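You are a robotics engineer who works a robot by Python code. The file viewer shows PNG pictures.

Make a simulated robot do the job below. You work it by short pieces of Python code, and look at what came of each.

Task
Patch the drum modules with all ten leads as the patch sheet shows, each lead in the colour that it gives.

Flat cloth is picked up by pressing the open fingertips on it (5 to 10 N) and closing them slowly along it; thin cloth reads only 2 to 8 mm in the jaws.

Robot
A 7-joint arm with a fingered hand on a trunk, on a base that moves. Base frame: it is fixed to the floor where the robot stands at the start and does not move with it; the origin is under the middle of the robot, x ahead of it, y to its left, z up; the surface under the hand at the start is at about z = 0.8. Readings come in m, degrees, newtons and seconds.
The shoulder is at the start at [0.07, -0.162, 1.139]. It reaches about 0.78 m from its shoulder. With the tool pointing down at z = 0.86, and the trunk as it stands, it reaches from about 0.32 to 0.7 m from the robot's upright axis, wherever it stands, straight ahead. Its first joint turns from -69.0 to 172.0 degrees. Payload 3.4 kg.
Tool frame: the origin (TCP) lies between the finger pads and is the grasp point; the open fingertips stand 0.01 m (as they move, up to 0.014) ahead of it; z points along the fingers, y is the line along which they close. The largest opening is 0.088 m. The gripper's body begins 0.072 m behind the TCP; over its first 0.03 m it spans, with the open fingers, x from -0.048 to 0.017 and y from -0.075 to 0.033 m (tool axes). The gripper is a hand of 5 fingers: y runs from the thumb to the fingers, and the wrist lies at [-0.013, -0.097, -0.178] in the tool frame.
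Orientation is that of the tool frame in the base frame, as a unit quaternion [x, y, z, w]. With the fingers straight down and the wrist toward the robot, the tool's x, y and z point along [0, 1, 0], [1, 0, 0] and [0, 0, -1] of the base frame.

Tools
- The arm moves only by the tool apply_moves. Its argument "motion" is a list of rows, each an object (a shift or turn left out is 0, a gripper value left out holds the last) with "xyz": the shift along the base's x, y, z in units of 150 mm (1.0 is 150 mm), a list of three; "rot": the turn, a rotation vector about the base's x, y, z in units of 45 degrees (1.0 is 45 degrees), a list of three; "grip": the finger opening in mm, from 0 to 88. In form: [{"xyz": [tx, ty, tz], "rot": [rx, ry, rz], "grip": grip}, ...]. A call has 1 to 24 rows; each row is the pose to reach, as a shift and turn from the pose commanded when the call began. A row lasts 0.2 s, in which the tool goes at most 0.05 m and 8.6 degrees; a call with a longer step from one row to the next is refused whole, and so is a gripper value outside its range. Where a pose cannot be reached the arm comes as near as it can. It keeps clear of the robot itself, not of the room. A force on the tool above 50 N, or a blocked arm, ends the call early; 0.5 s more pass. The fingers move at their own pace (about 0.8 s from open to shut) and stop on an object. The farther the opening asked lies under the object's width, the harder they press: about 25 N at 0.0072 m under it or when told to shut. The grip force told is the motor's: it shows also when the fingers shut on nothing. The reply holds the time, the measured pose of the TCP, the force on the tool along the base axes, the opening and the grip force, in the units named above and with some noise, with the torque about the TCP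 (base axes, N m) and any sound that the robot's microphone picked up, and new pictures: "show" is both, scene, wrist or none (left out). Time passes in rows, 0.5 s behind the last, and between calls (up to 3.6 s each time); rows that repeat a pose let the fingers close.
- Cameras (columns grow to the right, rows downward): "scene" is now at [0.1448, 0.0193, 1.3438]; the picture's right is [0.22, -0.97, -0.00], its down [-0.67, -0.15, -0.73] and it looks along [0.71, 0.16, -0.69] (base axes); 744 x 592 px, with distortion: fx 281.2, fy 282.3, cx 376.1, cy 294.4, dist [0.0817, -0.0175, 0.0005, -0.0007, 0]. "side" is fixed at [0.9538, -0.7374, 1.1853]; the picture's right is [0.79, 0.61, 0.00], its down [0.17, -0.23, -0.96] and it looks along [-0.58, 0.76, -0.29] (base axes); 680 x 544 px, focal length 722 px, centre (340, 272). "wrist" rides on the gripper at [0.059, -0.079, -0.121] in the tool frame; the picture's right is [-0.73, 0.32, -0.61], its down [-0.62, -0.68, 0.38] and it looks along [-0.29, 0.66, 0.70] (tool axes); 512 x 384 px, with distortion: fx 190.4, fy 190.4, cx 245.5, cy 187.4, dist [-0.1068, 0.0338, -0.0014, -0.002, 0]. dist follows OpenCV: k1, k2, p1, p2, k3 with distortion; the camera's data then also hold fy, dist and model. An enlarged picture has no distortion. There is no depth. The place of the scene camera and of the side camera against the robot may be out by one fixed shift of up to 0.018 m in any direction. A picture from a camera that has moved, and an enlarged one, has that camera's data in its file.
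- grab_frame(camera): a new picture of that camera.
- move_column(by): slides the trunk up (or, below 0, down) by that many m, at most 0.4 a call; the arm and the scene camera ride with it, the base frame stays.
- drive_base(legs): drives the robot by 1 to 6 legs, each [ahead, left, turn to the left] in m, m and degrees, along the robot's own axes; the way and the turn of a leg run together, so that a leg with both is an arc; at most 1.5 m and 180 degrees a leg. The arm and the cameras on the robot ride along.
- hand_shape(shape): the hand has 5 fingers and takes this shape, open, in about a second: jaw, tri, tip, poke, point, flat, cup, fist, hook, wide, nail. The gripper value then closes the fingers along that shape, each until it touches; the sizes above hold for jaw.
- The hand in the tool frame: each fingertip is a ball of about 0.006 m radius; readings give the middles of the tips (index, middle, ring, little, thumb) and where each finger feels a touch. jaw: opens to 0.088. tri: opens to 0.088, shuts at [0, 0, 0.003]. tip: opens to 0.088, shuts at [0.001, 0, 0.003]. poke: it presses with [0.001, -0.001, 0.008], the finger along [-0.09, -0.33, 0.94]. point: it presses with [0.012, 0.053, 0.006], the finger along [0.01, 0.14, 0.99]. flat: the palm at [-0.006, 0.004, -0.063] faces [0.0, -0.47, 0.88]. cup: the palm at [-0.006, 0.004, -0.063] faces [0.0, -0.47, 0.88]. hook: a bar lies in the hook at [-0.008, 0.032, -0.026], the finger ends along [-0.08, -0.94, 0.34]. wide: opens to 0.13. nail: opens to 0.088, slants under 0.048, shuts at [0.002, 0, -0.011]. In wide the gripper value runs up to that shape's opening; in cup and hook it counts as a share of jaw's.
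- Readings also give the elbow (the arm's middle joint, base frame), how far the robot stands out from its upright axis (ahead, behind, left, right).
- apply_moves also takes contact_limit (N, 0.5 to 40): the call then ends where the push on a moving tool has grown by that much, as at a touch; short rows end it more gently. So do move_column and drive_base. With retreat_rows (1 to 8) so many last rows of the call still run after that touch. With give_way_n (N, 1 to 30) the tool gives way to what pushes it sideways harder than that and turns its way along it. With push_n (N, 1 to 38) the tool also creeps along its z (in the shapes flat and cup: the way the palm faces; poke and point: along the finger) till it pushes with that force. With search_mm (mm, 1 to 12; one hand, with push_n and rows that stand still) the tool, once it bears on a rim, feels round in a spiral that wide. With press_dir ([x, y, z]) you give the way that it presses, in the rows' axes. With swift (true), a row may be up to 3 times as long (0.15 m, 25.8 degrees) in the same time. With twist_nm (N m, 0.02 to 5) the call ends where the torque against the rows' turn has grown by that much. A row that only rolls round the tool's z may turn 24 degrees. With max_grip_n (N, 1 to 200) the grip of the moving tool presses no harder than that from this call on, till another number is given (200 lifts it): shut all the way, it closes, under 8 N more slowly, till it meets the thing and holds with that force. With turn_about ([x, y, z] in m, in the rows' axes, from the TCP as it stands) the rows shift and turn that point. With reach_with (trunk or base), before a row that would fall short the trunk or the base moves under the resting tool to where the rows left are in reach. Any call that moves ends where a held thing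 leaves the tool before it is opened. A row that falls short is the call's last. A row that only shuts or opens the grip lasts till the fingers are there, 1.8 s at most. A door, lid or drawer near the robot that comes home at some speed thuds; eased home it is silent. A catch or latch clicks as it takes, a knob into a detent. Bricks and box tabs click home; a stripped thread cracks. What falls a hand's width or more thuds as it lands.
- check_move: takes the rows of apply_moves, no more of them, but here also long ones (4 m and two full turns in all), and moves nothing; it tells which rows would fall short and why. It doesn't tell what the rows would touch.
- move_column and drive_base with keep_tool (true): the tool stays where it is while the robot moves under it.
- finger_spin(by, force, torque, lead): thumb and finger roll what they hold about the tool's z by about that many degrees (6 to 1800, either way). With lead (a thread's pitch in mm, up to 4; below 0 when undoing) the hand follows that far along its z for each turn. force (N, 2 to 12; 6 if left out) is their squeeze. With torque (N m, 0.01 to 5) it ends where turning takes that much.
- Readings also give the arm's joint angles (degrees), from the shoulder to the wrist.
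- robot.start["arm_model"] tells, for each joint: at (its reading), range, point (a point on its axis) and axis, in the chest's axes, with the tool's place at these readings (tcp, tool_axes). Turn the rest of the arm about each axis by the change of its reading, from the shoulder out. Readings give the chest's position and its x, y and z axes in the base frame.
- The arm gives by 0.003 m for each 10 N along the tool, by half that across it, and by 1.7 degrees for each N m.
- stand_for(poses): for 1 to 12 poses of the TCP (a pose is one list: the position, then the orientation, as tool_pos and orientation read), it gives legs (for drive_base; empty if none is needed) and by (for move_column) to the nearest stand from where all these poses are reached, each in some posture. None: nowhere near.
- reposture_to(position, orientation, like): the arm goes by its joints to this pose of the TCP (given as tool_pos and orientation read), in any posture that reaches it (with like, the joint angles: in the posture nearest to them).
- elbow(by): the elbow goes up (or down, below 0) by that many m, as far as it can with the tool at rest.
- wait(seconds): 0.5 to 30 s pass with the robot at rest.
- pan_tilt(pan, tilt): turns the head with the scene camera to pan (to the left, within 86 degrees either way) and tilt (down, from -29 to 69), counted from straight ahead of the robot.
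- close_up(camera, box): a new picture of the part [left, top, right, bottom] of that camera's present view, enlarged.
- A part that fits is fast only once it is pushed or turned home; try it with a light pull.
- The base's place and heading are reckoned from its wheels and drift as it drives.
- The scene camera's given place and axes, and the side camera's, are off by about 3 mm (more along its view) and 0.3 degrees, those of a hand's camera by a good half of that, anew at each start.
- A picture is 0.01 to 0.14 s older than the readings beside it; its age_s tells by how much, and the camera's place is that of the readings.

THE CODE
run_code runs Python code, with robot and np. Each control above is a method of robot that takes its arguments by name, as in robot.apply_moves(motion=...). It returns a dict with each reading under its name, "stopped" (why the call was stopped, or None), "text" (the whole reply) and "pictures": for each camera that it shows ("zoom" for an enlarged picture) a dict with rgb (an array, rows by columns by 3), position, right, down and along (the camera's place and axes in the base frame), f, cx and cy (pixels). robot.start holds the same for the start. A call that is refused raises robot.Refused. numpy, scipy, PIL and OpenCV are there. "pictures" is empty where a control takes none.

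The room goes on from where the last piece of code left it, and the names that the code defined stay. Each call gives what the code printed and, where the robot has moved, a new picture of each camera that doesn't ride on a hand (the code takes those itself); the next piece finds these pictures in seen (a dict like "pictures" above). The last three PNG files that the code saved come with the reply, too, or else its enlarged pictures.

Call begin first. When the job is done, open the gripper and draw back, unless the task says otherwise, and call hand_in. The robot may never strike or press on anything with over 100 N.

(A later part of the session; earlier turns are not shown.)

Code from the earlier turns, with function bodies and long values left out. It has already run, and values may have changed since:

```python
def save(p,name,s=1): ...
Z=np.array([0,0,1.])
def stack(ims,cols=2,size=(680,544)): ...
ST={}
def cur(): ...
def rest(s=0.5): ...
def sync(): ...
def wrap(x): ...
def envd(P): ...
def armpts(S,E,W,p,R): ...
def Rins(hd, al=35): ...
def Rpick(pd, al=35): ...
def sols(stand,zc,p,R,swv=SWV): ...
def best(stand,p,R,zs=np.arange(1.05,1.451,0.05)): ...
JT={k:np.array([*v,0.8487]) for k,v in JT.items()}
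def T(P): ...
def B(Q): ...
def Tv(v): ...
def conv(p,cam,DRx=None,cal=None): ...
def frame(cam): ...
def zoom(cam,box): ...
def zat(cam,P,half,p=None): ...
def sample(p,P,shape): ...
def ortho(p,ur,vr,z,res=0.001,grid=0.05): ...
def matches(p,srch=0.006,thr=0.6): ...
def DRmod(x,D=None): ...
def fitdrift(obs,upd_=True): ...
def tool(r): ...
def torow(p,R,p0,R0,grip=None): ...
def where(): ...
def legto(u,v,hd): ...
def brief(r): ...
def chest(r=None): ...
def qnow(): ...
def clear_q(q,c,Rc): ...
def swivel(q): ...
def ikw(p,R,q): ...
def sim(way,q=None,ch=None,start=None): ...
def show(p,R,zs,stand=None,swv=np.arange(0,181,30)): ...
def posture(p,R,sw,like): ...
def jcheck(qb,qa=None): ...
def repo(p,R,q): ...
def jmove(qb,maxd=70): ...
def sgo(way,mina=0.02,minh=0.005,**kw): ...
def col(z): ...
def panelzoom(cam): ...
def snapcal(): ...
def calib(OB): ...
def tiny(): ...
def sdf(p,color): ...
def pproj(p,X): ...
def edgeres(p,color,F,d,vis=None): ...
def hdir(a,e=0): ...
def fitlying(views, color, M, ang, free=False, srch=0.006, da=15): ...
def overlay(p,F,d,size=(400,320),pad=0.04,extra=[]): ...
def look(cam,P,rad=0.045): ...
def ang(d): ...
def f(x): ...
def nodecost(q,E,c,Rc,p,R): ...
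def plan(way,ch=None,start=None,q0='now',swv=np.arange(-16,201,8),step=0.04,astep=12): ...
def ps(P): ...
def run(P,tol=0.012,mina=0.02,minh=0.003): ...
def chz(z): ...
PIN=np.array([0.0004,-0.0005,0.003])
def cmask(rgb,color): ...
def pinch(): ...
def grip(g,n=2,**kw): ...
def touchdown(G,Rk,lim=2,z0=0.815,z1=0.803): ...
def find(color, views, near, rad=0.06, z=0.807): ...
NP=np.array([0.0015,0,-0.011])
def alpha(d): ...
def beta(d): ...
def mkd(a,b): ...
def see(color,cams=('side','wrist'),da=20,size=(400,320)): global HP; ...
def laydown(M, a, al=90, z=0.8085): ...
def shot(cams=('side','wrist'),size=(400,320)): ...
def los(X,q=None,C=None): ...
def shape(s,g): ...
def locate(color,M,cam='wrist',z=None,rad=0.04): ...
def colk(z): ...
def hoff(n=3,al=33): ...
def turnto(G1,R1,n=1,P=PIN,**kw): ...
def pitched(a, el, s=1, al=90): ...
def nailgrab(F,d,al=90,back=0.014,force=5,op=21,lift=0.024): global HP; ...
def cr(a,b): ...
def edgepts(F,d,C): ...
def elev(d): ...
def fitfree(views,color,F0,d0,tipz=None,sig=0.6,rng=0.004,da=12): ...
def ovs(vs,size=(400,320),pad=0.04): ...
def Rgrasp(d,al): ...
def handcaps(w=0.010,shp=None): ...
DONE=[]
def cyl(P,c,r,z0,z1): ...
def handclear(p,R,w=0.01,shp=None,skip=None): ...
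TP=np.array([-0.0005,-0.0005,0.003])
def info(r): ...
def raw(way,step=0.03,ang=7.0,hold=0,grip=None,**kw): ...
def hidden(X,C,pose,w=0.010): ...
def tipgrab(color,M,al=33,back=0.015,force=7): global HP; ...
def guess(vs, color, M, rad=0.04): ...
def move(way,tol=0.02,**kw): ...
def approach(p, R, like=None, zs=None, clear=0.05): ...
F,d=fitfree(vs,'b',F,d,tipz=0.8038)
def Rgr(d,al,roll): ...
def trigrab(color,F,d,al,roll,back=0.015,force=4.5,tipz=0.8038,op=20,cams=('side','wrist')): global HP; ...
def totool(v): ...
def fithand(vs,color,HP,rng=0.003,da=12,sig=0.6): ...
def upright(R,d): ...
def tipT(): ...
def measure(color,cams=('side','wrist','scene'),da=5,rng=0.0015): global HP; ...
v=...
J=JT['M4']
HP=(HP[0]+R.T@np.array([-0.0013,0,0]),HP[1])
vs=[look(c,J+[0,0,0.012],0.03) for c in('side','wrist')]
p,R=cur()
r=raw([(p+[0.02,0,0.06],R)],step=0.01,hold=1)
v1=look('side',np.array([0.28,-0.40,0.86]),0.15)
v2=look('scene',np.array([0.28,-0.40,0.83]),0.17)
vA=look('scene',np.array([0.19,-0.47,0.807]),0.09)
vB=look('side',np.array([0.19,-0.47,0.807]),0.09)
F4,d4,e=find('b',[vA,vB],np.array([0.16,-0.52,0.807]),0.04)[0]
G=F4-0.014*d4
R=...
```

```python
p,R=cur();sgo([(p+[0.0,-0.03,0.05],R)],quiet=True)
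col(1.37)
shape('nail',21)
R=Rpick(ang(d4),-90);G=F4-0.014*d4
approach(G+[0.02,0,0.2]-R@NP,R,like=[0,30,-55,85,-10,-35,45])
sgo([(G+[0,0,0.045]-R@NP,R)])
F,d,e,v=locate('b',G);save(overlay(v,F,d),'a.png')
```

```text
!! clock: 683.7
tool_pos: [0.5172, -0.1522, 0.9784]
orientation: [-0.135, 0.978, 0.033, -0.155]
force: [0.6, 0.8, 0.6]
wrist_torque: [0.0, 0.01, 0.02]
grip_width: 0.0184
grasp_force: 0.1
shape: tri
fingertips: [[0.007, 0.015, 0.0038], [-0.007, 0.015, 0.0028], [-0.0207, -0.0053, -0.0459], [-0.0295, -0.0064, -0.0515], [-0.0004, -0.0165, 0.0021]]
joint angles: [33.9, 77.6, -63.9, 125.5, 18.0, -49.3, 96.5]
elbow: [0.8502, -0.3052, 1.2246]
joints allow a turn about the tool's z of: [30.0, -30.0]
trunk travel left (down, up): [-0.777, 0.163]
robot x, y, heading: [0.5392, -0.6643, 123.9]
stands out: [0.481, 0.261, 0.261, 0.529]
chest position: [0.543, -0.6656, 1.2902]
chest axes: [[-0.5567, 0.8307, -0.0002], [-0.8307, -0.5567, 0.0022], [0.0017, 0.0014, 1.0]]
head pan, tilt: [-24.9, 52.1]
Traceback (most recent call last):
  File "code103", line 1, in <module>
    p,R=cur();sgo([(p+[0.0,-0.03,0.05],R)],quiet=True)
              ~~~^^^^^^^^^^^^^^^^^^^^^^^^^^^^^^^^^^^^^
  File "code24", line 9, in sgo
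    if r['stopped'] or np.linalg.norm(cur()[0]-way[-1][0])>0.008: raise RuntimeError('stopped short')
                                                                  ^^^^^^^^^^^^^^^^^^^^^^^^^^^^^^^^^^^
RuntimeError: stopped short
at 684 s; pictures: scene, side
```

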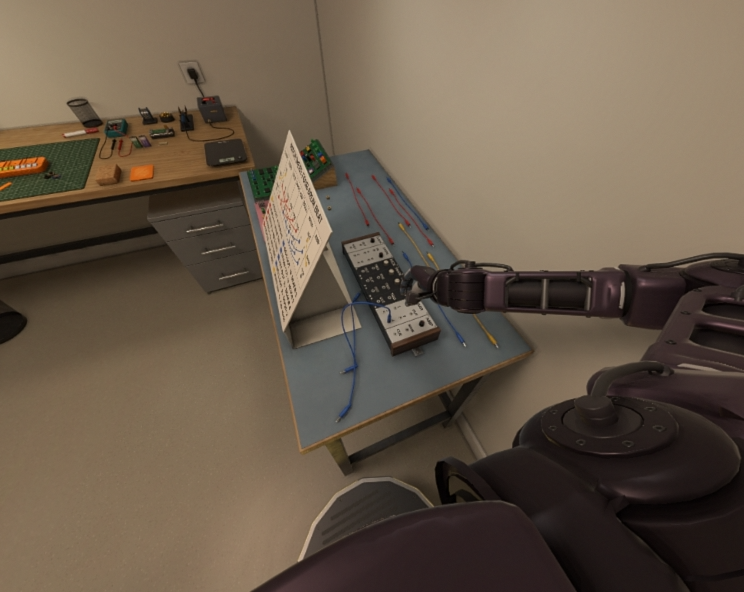

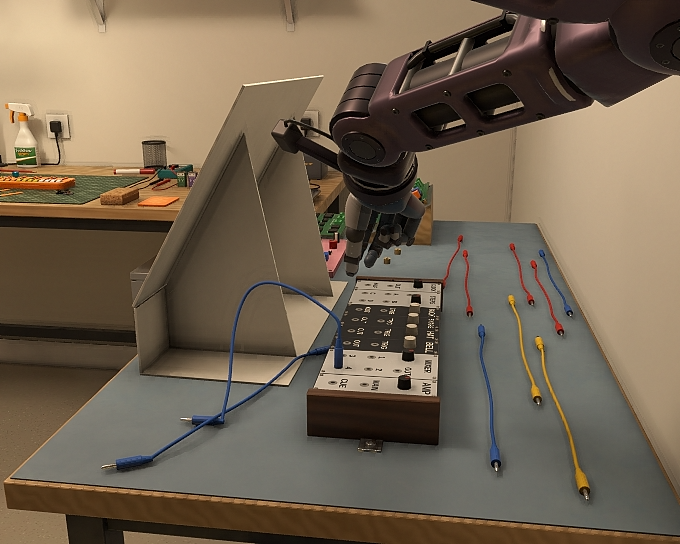

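```python
rest();sync();col(1.37)
shape('nail',21)
R=Rpick(ang(d4),-90);G=F4-0.014*d4
approach(G+[0.02,0,0.2]-R@NP,R,like=[0,30,-55,85,-10,-35,45])
sgo([(G+[0,0,0.045]-R@NP,R)])
F,d,e,v=locate('b',G);save(overlay(v,F,d),'a.png')
```

```text
t=691 tcp [ 0.2085 -0.525   0.9958] F [ 0.2 -0.3  0.8] w 0.0215 g 0.0 elb [ 0.506 -0.703  1.15 ] q [12, 46, -56, 137, 10, -73, 45] 
t=692 tcp [ 0.1897 -0.5259  0.8404] F [ 0.2 -0.2  0.5] w 0.0215 g 0.1 elb [ 0.457 -0.732  1.105] q [4, 35, -59, 104, -4, -47, 45] 
plug mid [ 0.1862 -0.5281  0.807 ] ang -151.2 err 0.15
at 692 s; pictures: scene, side, a.png
```

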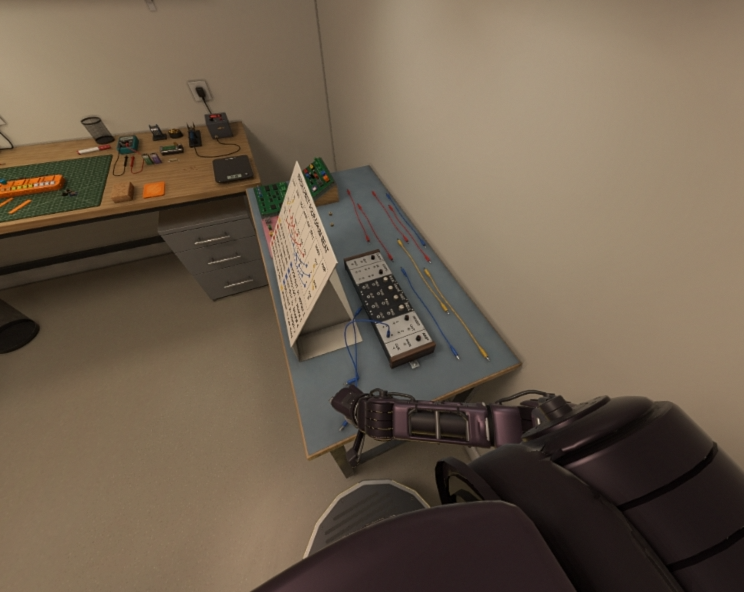

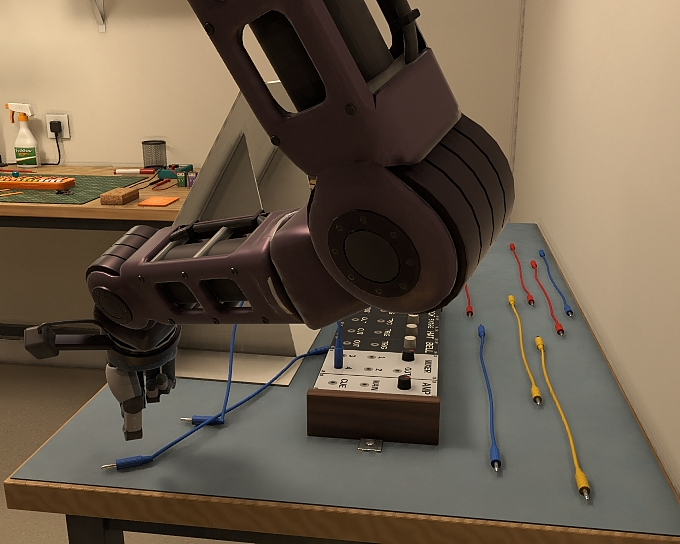

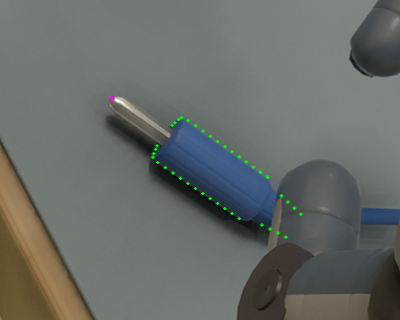

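```python
nailgrab(F,d,-90)
R=Rpick(222,-90)
sgo(turnto(np.array([0.15,-0.50,0.86]),Rpick(215,-90),P=NP)+[(np.array([0.108,-0.455,0.85])-R@NP,R)],step=0.015,quiet=True)
laydown([0.108,-0.455],222,-90)
p,R=cur();sgo([(p+[0.05,-0.04,0.03],R)],quiet=True)
vA=look('scene',np.array([0.19,-0.43,0.807]),0.13);vB=look('side',np.array([0.19,-0.43,0.84]),0.13)
save(stack([vA,vB],2,(680,544)),'a.png')
```

```text
touch [ 0.188  -0.5284  0.8101] True
w 0.0051 g 4.9 F [-0.9  0.1 -0. ] tips [[2.9, 5.5, -11.2], [1.4, -12.2, -11.8]] touch [[3.3, 2.7, -10.4], [1.3, -7.5, -11.7]]  
t=708 tcp [ 0.1104 -0.4536  0.8487] F [ 0.6 -0.6  0.4] w 0.0227 g 0.0 elb [ 0.396 -0.651  1.102] q [22, 23, -66, 89, 14, -45, 28]
at 709 s; pictures: scene, side, a.png
```

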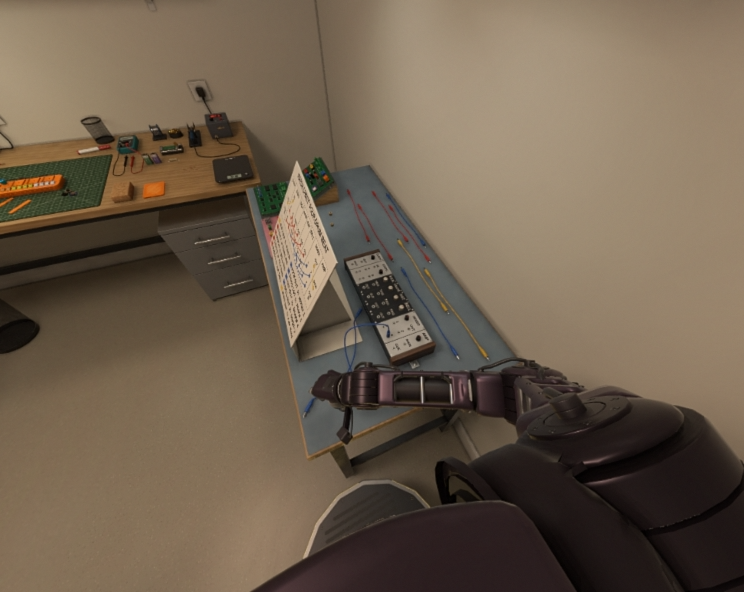

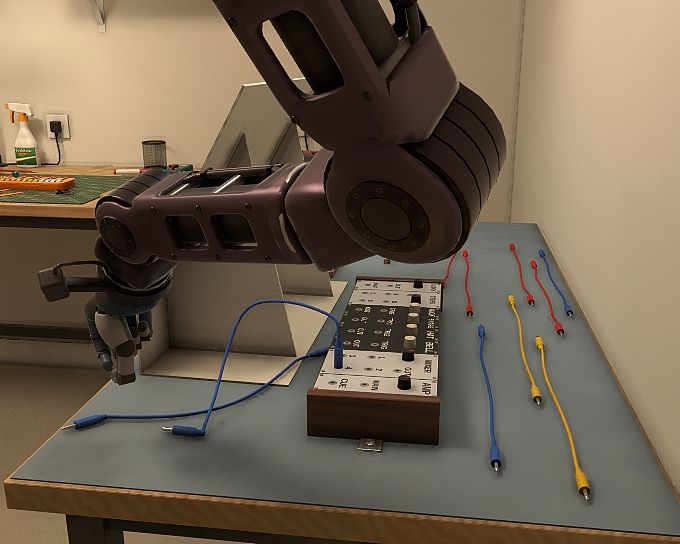

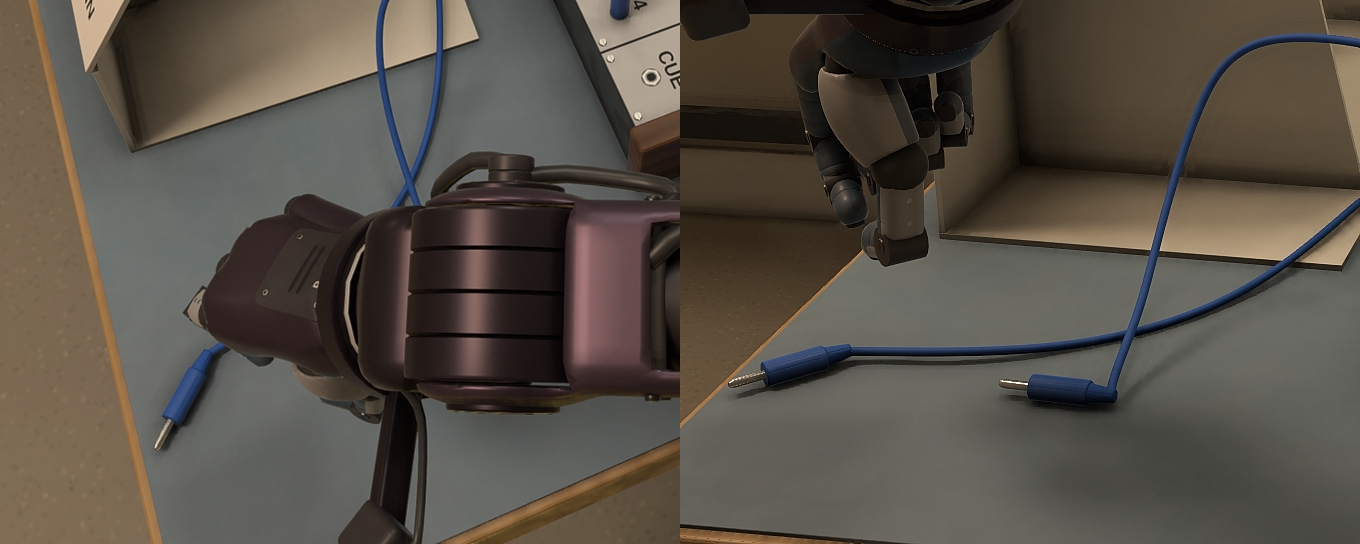

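```python
F3,d3,e=find('b',[vB],np.array([0.215,-0.47,0.807]),0.04)[0];print(F3,ang(d3),e)
def Rv(yh,tilt=0): return pitched(yh-90,tilt)
for G in ([0.23,-0.47,0.807],[0.32,-0.41,0.86],[0.365,-0.256,0.87]):
    print(G)
    for yh in range(-30,331,30):
        R=Rv(yh);print('  ',yh,best(where(),np.array(G)-R@NP,R,np.array([1.25,1.31,1.37,1.44])))
tiny()
```

```text
[ 0.2048 -0.4598  0.807 ] 175.95596526391665 0.304976487325574
[0.23, -0.47, 0.807]
   -30 (np.float64(0.51), np.float64(1.37), np.int64(120), array([  57.,   -0., -135.,   47.,  -87.,   73.,    3.]), np.float64(0.037), 8)
   0 (np.float64(0.56), np.float64(1.37), np.int64(120), array([  59.,    1., -139.,   63., -108.,   72.,   -2.]), np.float64(0.037), 8)
   30 (np.float64(0.9), np.float64(1.44), np.int64(100), array([  40.,    3., -124.,   47.,   35.,  -68.,  155.]), np.float64(0.037), 13)
   60 (np.float64(0.92), np.float64(1.44), np.int64(100), array([  39.,   12., -122.,   60.,   10.,  -63.,  143.]), np.float64(0.037), 18)
   90 (np.float64(0.92), np.float64(1.44), np.int64(100), array([  35.,   22., -114.,   65.,  -13.,  -48.,  124.]), np.float64(0.037), 33)
   120 (np.float64(0.92), np.float64(1.44), np.int64(120), array([  41.,   24., -123.,   63.,  147.,   28.,  -55.]), np.float64(0.037), 17)
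   150 (np.float64(0.92), np.float64(1.44), np.int64(120), array([  40.,   25., -117.,   53.,   55.,    9.,    8.]), np.float64(0.037), 30)
   180 (np.float64(0.92), np.float64(1.37), np.int64(120), array([  52.,   32., -119.,   67.,  -31.,   19.,   73.]), np.float64(0.037), 28)
   210 (np.float64(0.92), np.float64(1.37), np.int64(120), array([  54.,   24., -120.,   53.,  -37.,   43.,   57.]), np.float64(0.037), 27)
   240 (np.float64(0.92), np.float64(1.37), np.int64(120), array([  54.,   13., -123.,   37.,  -44.,   62.,   39.]), np.float64(0.037), 19)
   270 (np.float64(0.52), np.float64(1.31), np.int64(120), array([  65.,   14., -127.,   57.,  -58.,   69.,   36.]), np.float64(0.021), 12)
   300 (np.float64(0.43), np.float64(1.31), np.int64(120), array([  66.,    8., -130.,   60.,  108.,  -75., -157.]), np.float64(0.017), 6)
   330 (np.float64(0.51), np.float64(1.37), np.int64(120), array([  57.,   -0., -135.,   47.,  -87.,   73.,    3.]), np.float64(0.037), 8)
[0.32, -0.41, 0.86]
   -30 (np.float64(0.2), np.float64(1.37), np.int64(120), array([  64.,   15., -126.,   56.,  -95.,   78.,   -5.]), np.float64(0.01), 3)
   0 (np.float64(0.9), np.float64(1.44), np.int64(120), array([  53.,   11., -128.,   47., -116.,   68.,  -21.]), np.float64(0.039), 13)
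   30 (np.float64(0.94), np.float64(1.44), np.int64(120), array([  54.,   18., -129.,   64.,   38.,  -64.,  153.]), np.float64(0.038), 17)
   60 (np.float64(0.93), np.float64(1.44), np.int64(120), array([  51.,   27., -125.,   73.,   13.,  -57.,  139.]), np.float64(0.037), 22)
   90 (np.float64(0.93), np.float64(1.44), np.int64(120), array([  47.,   36., -117.,   74.,   -9.,  -39.,  121.]), np.float64(0.037), 30)
   120 (np.float64(0.95), np.float64(1.25), np.int64(60), array([  5.,  46., -24., 112.,  40., -57.,   5.]), np.float64(0.038), 24)
   150 (np.float64(0.98), np.float64(1.25), np.int64(60), array([ 12.,  46., -24., 101.,  68., -62., -38.]), np.float64(0.039), 19)
   180 (np.float64(1.03), np.float64(1.37), np.int64(120), array([  57.,   41., -111.,   61.,  -33.,   37.,   71.]), np.float64(0.041), 36)
   210 (np.float64(1.09), np.float64(1.25), np.int64(120), array([  79.,   45., -122.,   76.,  138.,  -57., -113.]), np.float64(0.044), 24)
   240 (np.float64(0.54), np.float64(1.25), np.int64(120), array([  79.,   36., -122.,   67.,  132.,  -73., -132.]), np.float64(0.045), 8)
   270 (np.float64(0.36), np.float64(1.31), np.int64(140), array([  76.,   18., -142.,   52.,  -42.,   74.,   18.]), np.float64(0.045), 5)
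   300 (np.float64(0.31), np.float64(1.37), np.int64(140), array([  66.,    9., -142.,   38.,  -57.,   75.,   -2.]), np.float64(0.018), 5)
   330 (np.float64(0.2), np.float64(1.37), np.int64(120), array([  64.,   15., -126.,   56.,  -95.,   78.,   -5.]), np.float64(0.01), 3)
[0.365, -0.256, 0.87]
   -30 None
   0 (np.float64(-0.22), np.float64(1.25), np.int64(120), array([  78.,   18., -122.,   47.,   75.,  -79.,  133.]), np.float64(-0.009), 2)
   30 (np.float64(0.92), np.float64(1.31), np.int64(120), array([  72.,   23., -122.,   56.,   56.,  -62.,  123.]), np.float64(0.037), 19)
   60 (np.float64(1.17), np.float64(1.37), np.int64(120), array([  63.,   26., -119.,   51., -142.,   39.,  -73.]), np.float64(0.047), 22)
   90 (np.float64(1.17), np.float64(1.37), np.int64(120), array([  61.,   32., -115.,   51., -145.,   17., -101.]), np.float64(0.047), 19)
   120 (np.float64(1.17), np.float64(1.31), np.int64(120), array([  69.,   40., -115.,   56.,  -55.,   13.,  146.]), np.float64(0.047), 26)
   150 (np.float64(1.17), np.float64(1.25), np.int64(120), array([  75.,   39., -116.,   47.,  -27.,   41.,   97.]), np.float64(0.047), 31)
   180 None
   210 None
   240 None
   270 None
   300 None
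   330 None
at 709 s; pictures: t.png
```

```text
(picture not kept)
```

```python
ORDER=['M4','H_O','M3','S_O','B_O','M2','K_O','M1','D','H_T','C','K_T','A','S_T','B','B_T','CLK_OUT','IN','MAIN','M_O']
def Rup(yh,al):
    # plug vertical, tool y heading yh, pin at al toward -x
    y=hdir(yh);h=hdir(yh+90);a=np.radians(al)
    return np.c_[h*np.cos(a)+Z*np.sin(a),y,h*np.sin(a)-Z*np.cos(a)]
print(np.linalg.det(Rup(100,20)),Rup(100,20)@mkd(20,0))
keep=list(DONE)
for shp,al,P0,hgt in(('nail',10,NP,0.023),('nail',22,NP,0.023),('tip',33,PIN,0.016),('tri',18,TP,0.021),('tip',10,PIN,0.018)):
    print(shp,al,'  yh=',list(range(0,181,15)))
    for i,k in enumerate(ORDER):
        DONE[:]=ORDER[:i]
        print('%8s'%k,' '.join('%3d'%min(99,handclear(JT[k]+[0,0,hgt]-Rup(yh,al)@P0,Rup(yh,al),0.010,shp)[0][0]) for yh in range(0,181,15)))
DONE[:]=keep;tiny()
```

```text
0.9999999999999999 [-0.  0. -1.]
nail 10   yh= [0, 15, 30, 45, 60, 75, 90, 105, 120, 135, 150, 165, 180]
      M4  17  17  17  17  17  17  17  17  17  17  17  17  17
     H_O  15   0  11  17  17  17  17  17  17  17  17  17  17
      M3  -2   0   5  11   4  -3  -7  -3   3  11  17  17  17
     S_O -12   2   4   5   8   1  -1   1   8  15  17  17  17
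     B_O   0   1   8  14   6   0  -4   0   1  -2  -4   0   0
      M2  -7  -3   3  11  17  17  17  14   4   0   4  -1  -6
     K_O  -9  -4   9  16   8   1  -1   1   8  15  17  17  17
      M1  -7  -3   3   5   4  -3  -7  -3   3   3   5  -1  -6
       D   0   1   8  14   6   0  -3   0   6  14  17  17  17
     H_T  -7  -3   3  10  12  15  17  14   6   5   5  -1  -6
       C  -2   0   5  11   4  -3  -7  -3   3  11  17  17  17
     K_T  -7  -3   3  10  12  15  17  13   5   3   5  -1  -6
       A  -7  -3   3   5   8  14  17  17  16  11   5  -1  -6
     S_T  -7  -3   3  10   8   0  -4   0   1  -2  -4  -1  -6
       B  -7  -3   3   8   5  -1  -6   0  -5  -3  -6  -4  -6
     B_T  -7  -3   3   8   6   0  -4   0   1  -2  -4  -1  -6
 CLK_OUT   0   1   9  10   7   0  -2   1   7  13  13   9   7
      IN  -8  -4   2   4   6  10   5   3   3   4   3  -2  -6
    MAIN  11  13  13  12   9   0  -5   0   0  -3  -5   0   0
     M_O  -8  -4   2   7   5   6   7   5   3  -1   3  -2  -6
nail 22   yh= [0, 15, 30, 45, 60, 75, 90, 105, 120, 135, 150, 165, 180]
      M4  17  17  17  17  17  17  17  17  17  17  17  17  17
     H_O   8  17  17  17  17  17  17  17  17  17  17  17  17
      M3  -4  -2   4   9   1  -5  -7  -3   4  11  17  17  17
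     S_O  -6  -2   8  12   5   0  -1   2   8  16  17  17  17
     B_O  -6  -1   6  11   4  -2  -4  -1   0  -2  -7  -4  -6
      M2  -7  -3   4  11  17  14  11  11   7   0   2   0  -6
     K_O -17  -2   8  12   5   0  -1   2   8  16  17  17  17
      M1  -7  -3   4   6   1  -5  -7  -3   4   3   5   0  -6
       D  -6  -1   6  11   4  -2  -3   0   7  14  17  17  17
     H_T  -7  -3   4   7   7   9  11  13   8   5   5   0  -6
       C  -4  -2   4   9   1  -5  -7  -3   4  11  17  17  17
     K_T  -7  -3   4   7   7   9  11  12   7   3   5   0  -6
       A  -7  -3   4   6   8  14  15  13  12  11   5   0  -6
     S_T  -7  -3   4   7   5   0  -4  -1   0  -2  -7  -4  -6
       B  -7  -3   4   7   4  -2  -6  -2  -6  -4  -6  -6  -6
     B_T  -7  -3   4   7   4  -2  -4  -1   0  -2  -7  -4  -6
 CLK_OUT  -6  -2   7   7   5  -1  -2   1   8  14  13   8   7
      IN  -8  -4   3   4   6  10   5   3   3   3   4  -1  -6
    MAIN  12  13  11   7   7   3  -5  -2   0  -2  -7  -3  -6
     M_O  -8  -4   3   7   6   6   7   5   5  -1   2  -1  -6
tip 33   yh= [0, 15, 30, 45, 60, 75, 90, 105, 120, 135, 150, 165, 180]
      M4  10  10  10  10  10  10  10  10  10  10  10  10  10
     H_O  10  10  10  10  10  10  10  10  10  10  10  10  10
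      M3  -6  -2   5   0  -1   1   5  10  10  10  10   6  10
     S_O  -5  -1   8   5   4   7  10  10  10  10  10  10  10
     B_O  -6  -1   7   3   2   5   9   6   0  -5  -7  -6  -5
      M2   5   9   7   7  10  10   8   7   7  10  10   5   0
     K_O  -5  -1   8   5   4   7  10  10  10  10  10  10  10
      M1  -6  -2   5   0  -1   1   5   8   7  10  10   6   0
       D -21  -1   7   3   2   5   9  10  10  10  10  10  10
     H_T   5  10   7   7   6   7   9   9   7  10  10   7   1
       C  -7  -2   5   0  -1   1   5  10  10  10  10  10  10
     K_T   5  10   7   7   6   7   9   8   7  10  10   6   0
       A   5   8   7   7  10  10  10   9   7  10  10   9   5
     S_T  -5  -1   7   5   4   7   9   6   0  -5  -7  -6  -5
       B  -6  -1   7   3   2   5   5   0  -2  -7  -3  -5  -6
     B_T  -6  -1   7   3   2   5   9   6   0  -5  -7  -6  -5
 CLK_OUT  -6  -1   8   4   3   6   8   9   9  10  10  10  10
      IN   4   8  10  10  10  10   9   9   6   6   7   5   0
    MAIN  10  10  10   7   6   7   8   5   0  -6  -6  -6  -6
     M_O   4   8  10  10  10  10  10  10   6   6   8   3   0
tri 18   yh= [0, 15, 30, 45, 60, 75, 90, 105, 120, 135, 150, 165, 180]
      M4  14  14  14  14  14  14  14  14  14  14  14  14  14
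     H_O  10  14  14  14  14  14  14  14  14  14  14  14  14
      M3   3   4   9   8   4   2   4   7  12  14  14  14  14
     S_O   5   7  12  14  11   9  10  14  14  14  14  14  14
     B_O   4   6  11  12   8   7   8   3   1   2   0   3   5
      M2   4   7  12  14  14  14  14  14  11   9   7   5   4
     K_O -16   7  12  14  11   9  10  14  14  14  14  14  14
      M1   3   4   9   8   4   2   4   7  11   9   7   5   5
       D   2   5  11  12   8   7   8  11  14  14  14  14  14
     H_T   4   7  12  14  14  14  14  14  11   9   7   5   5
       C   3   4   9   8   4   2   4   7  12  14  14  14  14
     K_T   4   7  12  14  14  14  14  14  11   9   7   5   5
       A   4   7  12  14  14  14  14  14  11   9   7   5   5
     S_T   4   7  12  14  11   9  10   3   1   2   0   3   5
       B   4   6  11   9   7   5   5  -1  -4   1   0   2   3
     B_T   4   6  11  12   8   7   8   3   1   2   0   3   5
 CLK_OUT   5   7  12  13  10   8   9  10  10  10  11  12  14
      IN   2   6  10  13  14  14  12  12   9   7   6   3   3
    MAIN  14  14  14  14  13  11   9   2   0   1   0   2   5
     M_O   2   6  10  12  13  10   8   8   9   7   6   3   3
tip 10   yh= [0, 15, 30, 45, 60, 75, 90, 105, 120, 135, 150, 165, 180]
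      M4  12  12  12  12  12  12  12  12  12  12  12  12  12
     H_O  12   3  12  12  12  12  12  12  12  12  12  12  12
      M3   4   6  10   9   5   2   3   6  11  12  12  12  12
     S_O  -9   9   7   9  11   9  10  12  12  12  12  12  12
     B_O   6   8  12  12   9   7   7   6   3   2   1   5   7
      M2   3   6  11  12  12  12  12  12  12  12  10   6   3
     K_O  -8  -1  12  12  11   9  10  12  12  12  12  12  12
      M1   3   6  10   9   5   2   3   6  11  12  10   6   3
       D   6   8  12  12   9   7   7  10  12  12  12  12  12
     H_T   3   6  11  12  12  12  12  12  12  12  10   6   3
       C   4   6  10   9   5   2   3   6  11  12  12  12  12
     K_T   3   6  11  12  12  12  12  12  12  12  10   6   3
       A   3   6  11  12  12  12  12  12  12  12  10   6   3
     S_T   3   6  11  12  11   9   9   6   3   2   1   5   3
       B   3   6  11  12   9   6   3   2   0   1   1   3   3
     B_T   3   6  11  12   9   7   7   6   3   2   1   5   3
 CLK_OUT   7   9  12  12  10   8   9  10  11  12  12  12  12
      IN   1   4   9  12  12  12  12  11  11  12   9   4   1
    MAIN  12  12  12  12  11  10   8   6   2   2   1   4   7
     M_O   1   4   9  12  11  11  12  12  12  12   9   4   1
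at 709 s; pictures: t.png
```

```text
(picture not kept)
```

```python
def nailpick(color,F,d,al,back=0.014):
    R=Rpick(ang(d),al);G=F-back*d
    sgo(turnto(G+[0,0,0.06],R,P=NP),quiet=True,grip=21)
    sgo([(G+[0,0,0.04]-R@NP,R)],quiet=True,hold=1)
    F,d,e,v=locate(color,G);ST['im']=overlay(v,F,d);assert e<0.6,e
    return nailgrab(F,d,al,back)
nailpick('b',F3,d3,-90)
R=Rpick(172,-90)
sgo([(np.array([0.15,-0.525,0.84])-R@NP,R)],step=0.012,quiet=True)
laydown([0.15,-0.525],172,-90)
vB=look('side',np.array([0.21,-0.48,0.84]),0.11)
F3,d3,e,v=locate('b',np.array([0.15,-0.525,0.807]))
save(stack([overlay(v,F3,d3,(680,544),0.06),vB],2,(680,544)),'a.png')
```

```text
plug mid [ 0.2165 -0.4755  0.807 ] ang 176.4 err 0.17
touch [ 0.2197 -0.4752  0.8088] True
w 0.0048 g 5.0 F [ 0.5  0.1 -0.1] tips [[3.0, 6.5, -10.5], [2.2, -12.4, -11.4]] touch [[2.9, 2.1, -10.1], [1.7, -6.9, -10.2]]  
t=732 tcp [ 0.1518 -0.5246  0.8483] F [-0.8 -0.3 -0.3] w 0.0226 g 0.0 elb [ 0.351 -0.783  1.066] q [-5, 13, -48, 101, -28, -71, 66] 
plug mid [ 0.149  -0.5181  0.807 ] ang -173.0 err 0.17
at 732 s; pictures: scene, side, a.png
```

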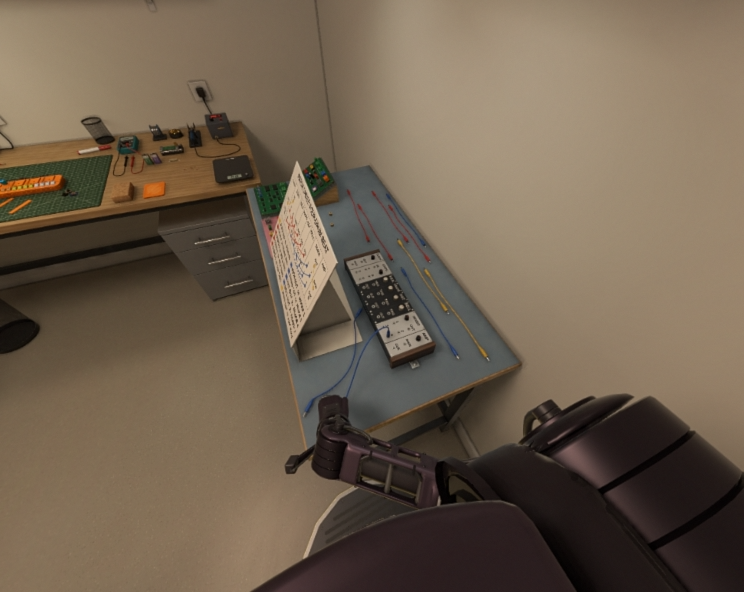

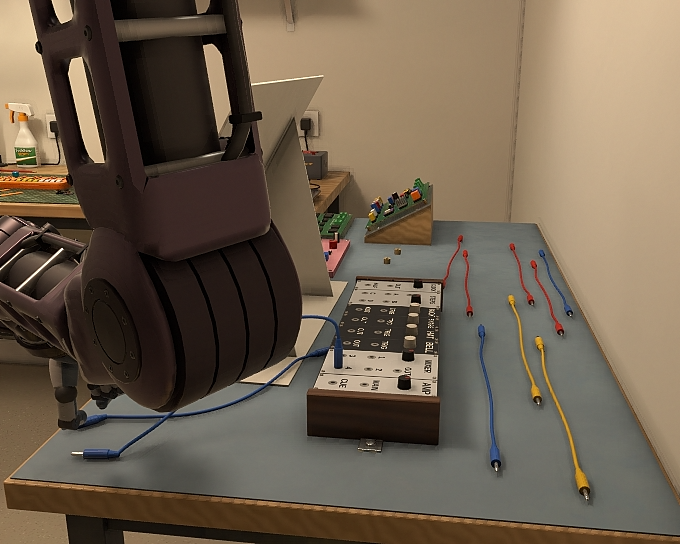

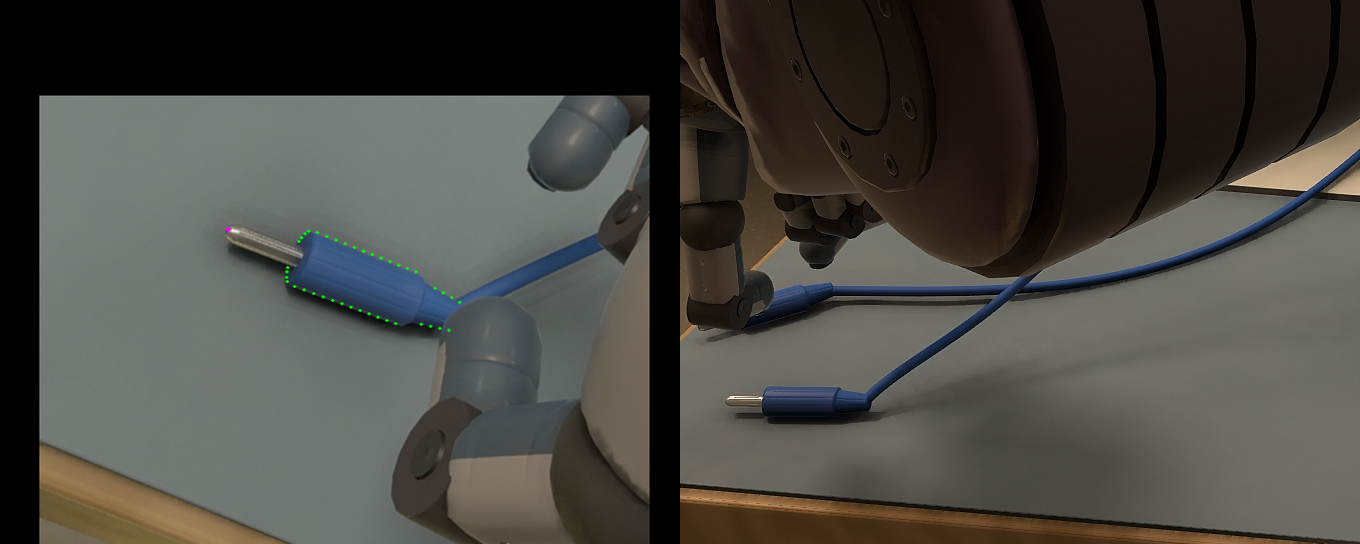

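```python
Rk=Rpick(ang(d3),33);pk=F3-0.014*d3-Rk@PIN
print(handclear(pk,Rk,0.02,'tip'));show(pk,Rk,[1.2,1.3,1.4],swv=np.arange(0,181,20))
for yh in (75,95,120):
    print(yh);Ri=Rup(yh,33);show(JT['H_O']+[0,0,0.025],Ri,[1.2,1.3],swv=np.arange(20,141,30))
tiny()
```

```text
[(-1.7, 'mat', [0, -16, 3]), (44.3, 'cheek', [62, -86, -129]), (46.3, 'case', [62, -86, -129])]
 z 1.20 sw 100 [  60.   37. -103.   84.  -42.   69.   -5.] cl 0.026 self 0.142 m 12
 z 1.20 sw 120 [  73.   32. -126.   84.  158.  -61.  162.] cl 0.026 self 0.144 m 6
 z 1.20 sw 120 [  73.   32. -126.   84.  -22.   61.  -18.] cl 0.026 self 0.144 m 19
 z 1.30 sw 100 [  48.   25. -101.   56.  138.  -75.  160.] cl 0.026 self 0.108 m 6
 z 1.30 sw 100 [  48.   25. -101.   56.  -42.   75.  -20.] cl 0.026 self 0.108 m 6
 z 1.30 sw 120 [  57.   22. -123.   56.  158.  -69.  151.] cl 0.026 self 0.112 m 6
 z 1.30 sw 120 [  57.   22. -123.   56.  -22.   69.  -29.] cl 0.026 self 0.112 m 11
75
 z 1.20 sw  20 [ 22.  22.   6.  86.  40. -67.  22.] cl 0.043 self 0.094 m 13
 z 1.20 sw  20 [  22.   22.    6.   86. -140.   67. -158.] cl 0.043 self 0.094 m 13
 z 1.20 sw  50 [ 25.  41. -19.  86.  51. -51.  40.] cl 0.043 self 0.138 m 29
 z 1.20 sw  50 [  25.   41.  -19.   86. -129.   51. -140.] cl 0.043 self 0.138 m 29
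 z 1.20 sw  80 [ 42.  56. -56.  86.  57. -33.  59.] cl 0.043 self 0.169 m 47
 z 1.20 sw  80 [  42.   56.  -56.   86. -123.   33. -122.] cl 0.043 self 0.169 m 41
 z 1.20 sw 110 [  77.   59. -109.   86.   48.  -15.   91.] cl 0.043 self 0.179 m 38
 z 1.20 sw 110 [  77.   59. -109.   86. -132.   15.  -89.] cl 0.043 self 0.179 m 32
 z 1.30 sw  20 [ 21.  19.   4.  68.  44. -50.   8.] cl 0.043 self 0.083 m 30
 z 1.30 sw  50 [ 24.  34. -23.  68.  56. -36.  25.] cl 0.043 self 0.120 m 44
 z 1.30 sw  50 [  24.   34.  -23.   68. -124.   36. -155.] cl 0.043 self 0.120 m 17
 z 1.30 sw  80 [ 36.  46. -57.  68.  63. -21.  44.] cl 0.043 self 0.148 m 60
 z 1.30 sw  80 [  36.   46.  -57.   68. -117.   21. -136.] cl 0.043 self 0.148 m 35
 z 1.30 sw 110 [  59.   49. -100.   68.   36.   -6.   96.] cl 0.043 self 0.161 m 47
 z 1.30 sw 110 [  59.   49. -100.   68. -144.    6.  -84.] cl 0.043 self 0.161 m 20
 z 1.30 sw 140 [  78.   42. -139.   68.  -63.  -14. -140.] cl 0.043 self 0.160 m 7
 z 1.30 sw 140 [  78.   42. -139.   68.  117.   14.   40.] cl 0.043 self 0.160 m 7
95
 z 1.20 sw  20 [ 31.  25.   5.  71.  56. -74.  -4.] cl 0.043 self 0.108 m 7
 z 1.20 sw  50 [ 33.  41. -22.  71.  76. -57.   4.] cl 0.043 self 0.141 m 24
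 z 1.20 sw  80 [ 48.  53. -59.  71.  99. -38.   5.] cl 0.043 self 0.166 m 43
 z 1.20 sw 110 [  75.   55. -106.   71.  139.  -22.  -13.] cl 0.043 self 0.175 m 25
 z 1.30 sw  20 [ 32.  22.   3.  49.  62. -60. -23.] cl 0.043 self 0.102 m 21
 z 1.30 sw  20 [  32.   22.    3.   49. -118.   60.  157.] cl 0.043 self 0.102 m 14
 z 1.30 sw  50 [ 34.  33. -26.  49.  86. -47. -18.] cl 0.043 self 0.124 m 33
 z 1.30 sw  50 [ 34.  33. -26.  49. -94.  47. 162.] cl 0.043 self 0.124 m 9
 z 1.30 sw  80 [ 44.  41. -60.  49. 116. -34. -22.] cl 0.043 self 0.142 m 46
 z 1.30 sw  80 [ 44.  41. -60.  49. -64.  34. 158.] cl 0.043 self 0.142 m 13
 z 1.30 sw 110 [ 59.  44. -98.  49. -20.  25. 139.] cl 0.043 self 0.152 m 33
 z 1.30 sw 140 [  72.   39. -134.   49. -146.  -27.  -71.] cl 0.043 self 0.153 m 12
 z 1.30 sw 140 [  72.   39. -134.   49.   34.   27.  109.] cl 0.043 self 0.153 m 12
120
 z 1.20 sw  50 [ 52.  35. -33.  39.  94. -74. -35.] cl 0.043 self 0.142 m 7
 z 1.20 sw  50 [ 52.  35. -33.  39. -86.  74. 145.] cl 0.043 self 0.142 m 7
 z 1.20 sw  80 [ 61.  41. -67.  39. 124. -64. -39.] cl 0.043 self 0.152 m 17
 z 1.20 sw  80 [ 61.  41. -67.  39. -56.  64. 141.] cl 0.043 self 0.152 m 17
 z 1.20 sw 110 [  73.   41. -103.   39.  156.  -57.  -48.] cl 0.043 self 0.157 m 7
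 z 1.20 sw 110 [  73.   41. -103.   39.  -24.   57.  132.] cl 0.043 self 0.157 m 24
 z 1.20 sw 140 [  83.   37. -138.   39.   12.   56.  119.] cl 0.043 self 0.156 m 8
at 732 s; pictures: t.png
```

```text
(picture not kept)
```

```python
p,R=cur();sgo([(p+[0.03,0.0,0.08],R)],quiet=True)
shape('tip',20)
approach(pk+[0,0,0.16],Rk,like=[65,27,-125,70,-22,65,-25])
colk(1.24)
move([(pk+[0,0,0.05],Rk)])
sgo([(pk+[0,0,0.016],Rk)],step=0.008,hold=1,minh=0)
F,d,e,v=locate('b',F3-0.012*d3)
vB=look('side',np.array([0.24,-0.48,0.85]),0.13)
save(stack([overlay(v,F,d,(680,544),0.05),vB],2,(680,544)),'a.png')
```

```text
t=741 tcp [ 0.1534 -0.5187  0.9695] F [-0.1 -0.2 -0.7] w 0.0194 g 0.0 elb [ 0.43  -0.517  1.263] q [70, 31, -123, 80, -24, 63, -17] 
t=745 tcp [ 0.1527 -0.5186  0.858 ] F [-0.2 -0.5  0.6] w 0.0194 g 0.0 elb [ 0.445 -0.523  1.135] q [69, 34, -117, 84, -30, 64, -11] 
t=746 tcp [ 0.1536 -0.518   0.8241] F [ 0.7 -0.2 -0. ] w 0.0194 g 0.0 elb [ 0.43  -0.528  1.112] q [64, 32, -116, 77, -30, 66, -15] 
plug mid [ 0.1519 -0.5108  0.807 ] ang -170.7 err 0.84
at 747 s; pictures: scene, side, a.png
```

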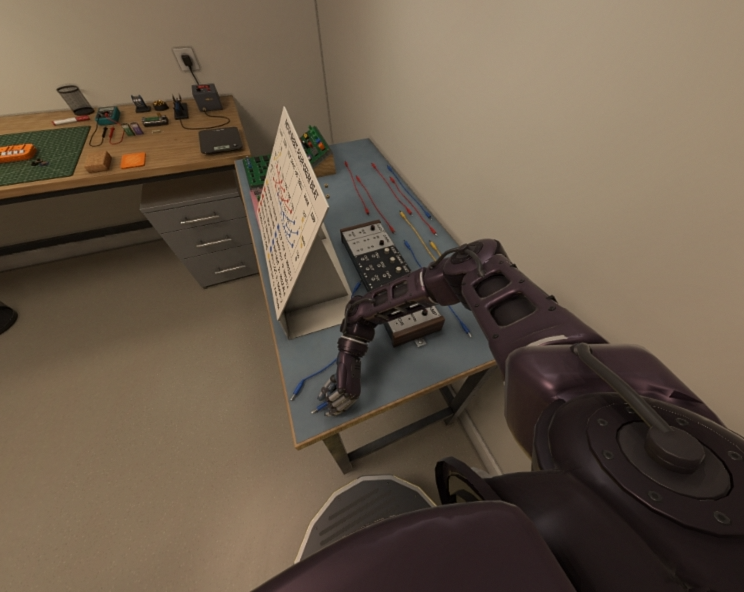

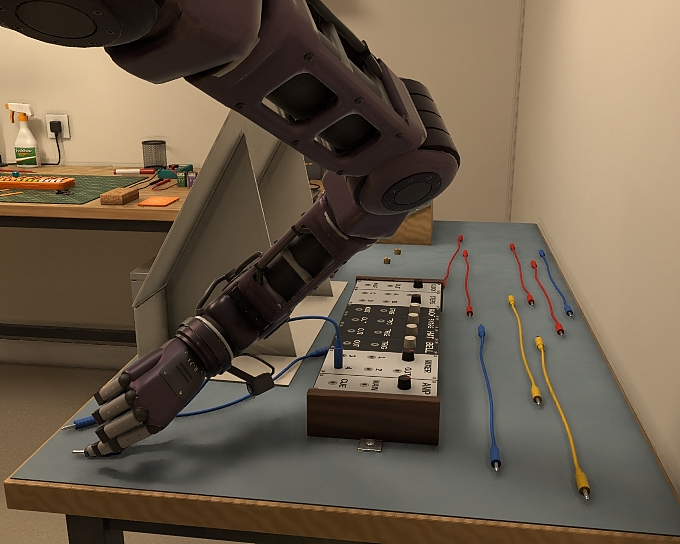

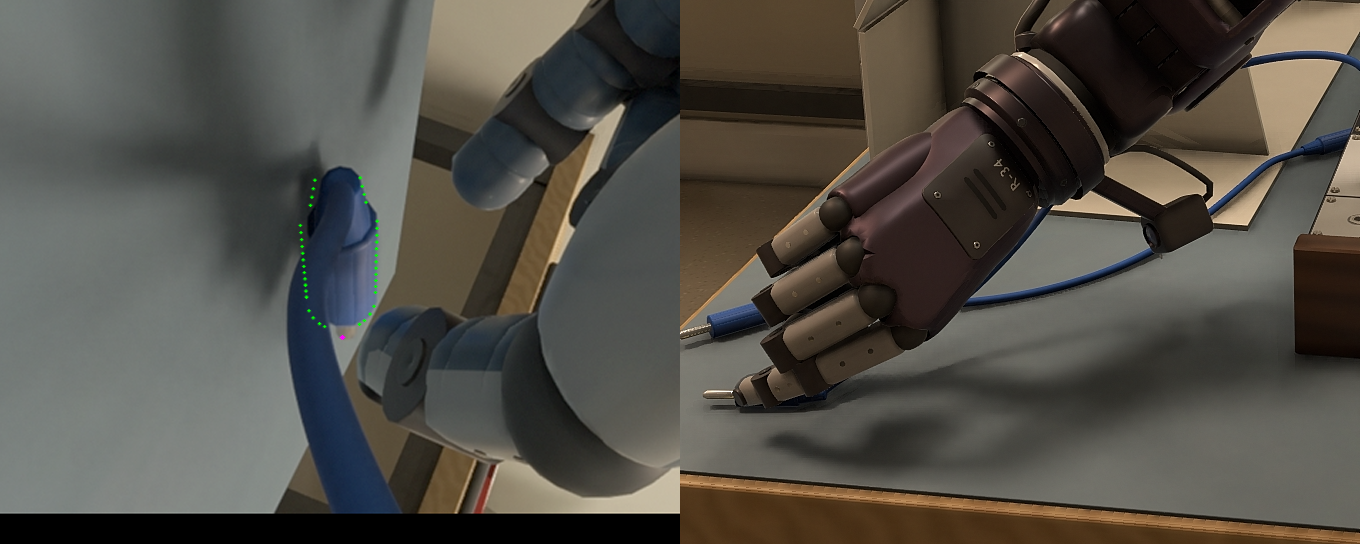

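```python
vs=[look(c,F3,0.035) for c in('side','scene','wrist')]
save(stack([overlay(v,F3,d3,(450,360),0.035) for v in vs],3,(450,360)),'a.png')
```

```text
at 751 s; pictures: a.png
```

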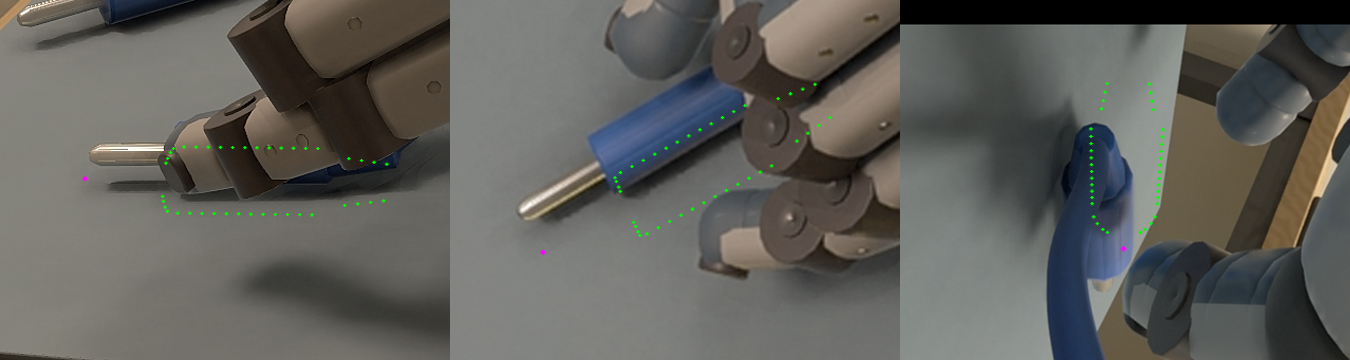

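```python
def tipgrab2(F,d,al=33,back=0.015,force=6):
    global HP
    G=F-back*d;Rk=Rpick(ang(d),al)
    r=touchdown(G,Rk,lim=1.5,z0=G[2]+0.008,z1=G[2]-0.004)
    p,R=ST['cmd'];r=raw([(p+[0,0,0.0004],R)],hold=1)
    r=grip(0,10,max_grip_n=force);info(r);p,R=cur();HP=((F-p)@R,d@R)
    p0,R0=ST['cmd'];r=raw([(p0+[0,0,0.03],R0)],step=0.008,hold=1);info(r);return r
F,d,e,v=locate('b',np.array([0.149,-0.511,0.807]),'scene')
tipgrab2(F+[0.001,-0.0005,0],d)
save(stack(measure('b',da=10,rng=0.003),3,(400,320)),'a.png')
```

```text
plug mid [ 0.146  -0.5066  0.807 ] ang -167.9 err 0.21
touch at [ 0.15   -0.5064  0.8074] [-0.8 -0.9  1.6] True
w 0.0042 g 6.1 F [0.6 0.1 2.5] tips [[1.3, 8.2, 4.5], [0.0, -10.2, 2.0]] touch [[0.8, 5.5, 6.0], [1.4, -4.5, 2.6]]  
w 0.0057 g 2.9 F [ 0.4 -0.3 -0.1] tips [[0.6, 8.9, 4.2], [1.0, -9.8, 1.9]] touch [[0.6, 4.7, 4.0], [1.3, -5.8, 3.4]]  
in hand: tip [-12.   -0.   25.8] alpha 33.3 beta 1.8 n 57 score 0.120 offs [-0.3 -0.3 -0.3 -0.3  0.1 -0.3]
   world tip [ 0.1245 -0.5124  0.8371] tilt [-55.6 -13.8]
at 763 s; pictures: scene, side, a.png
```

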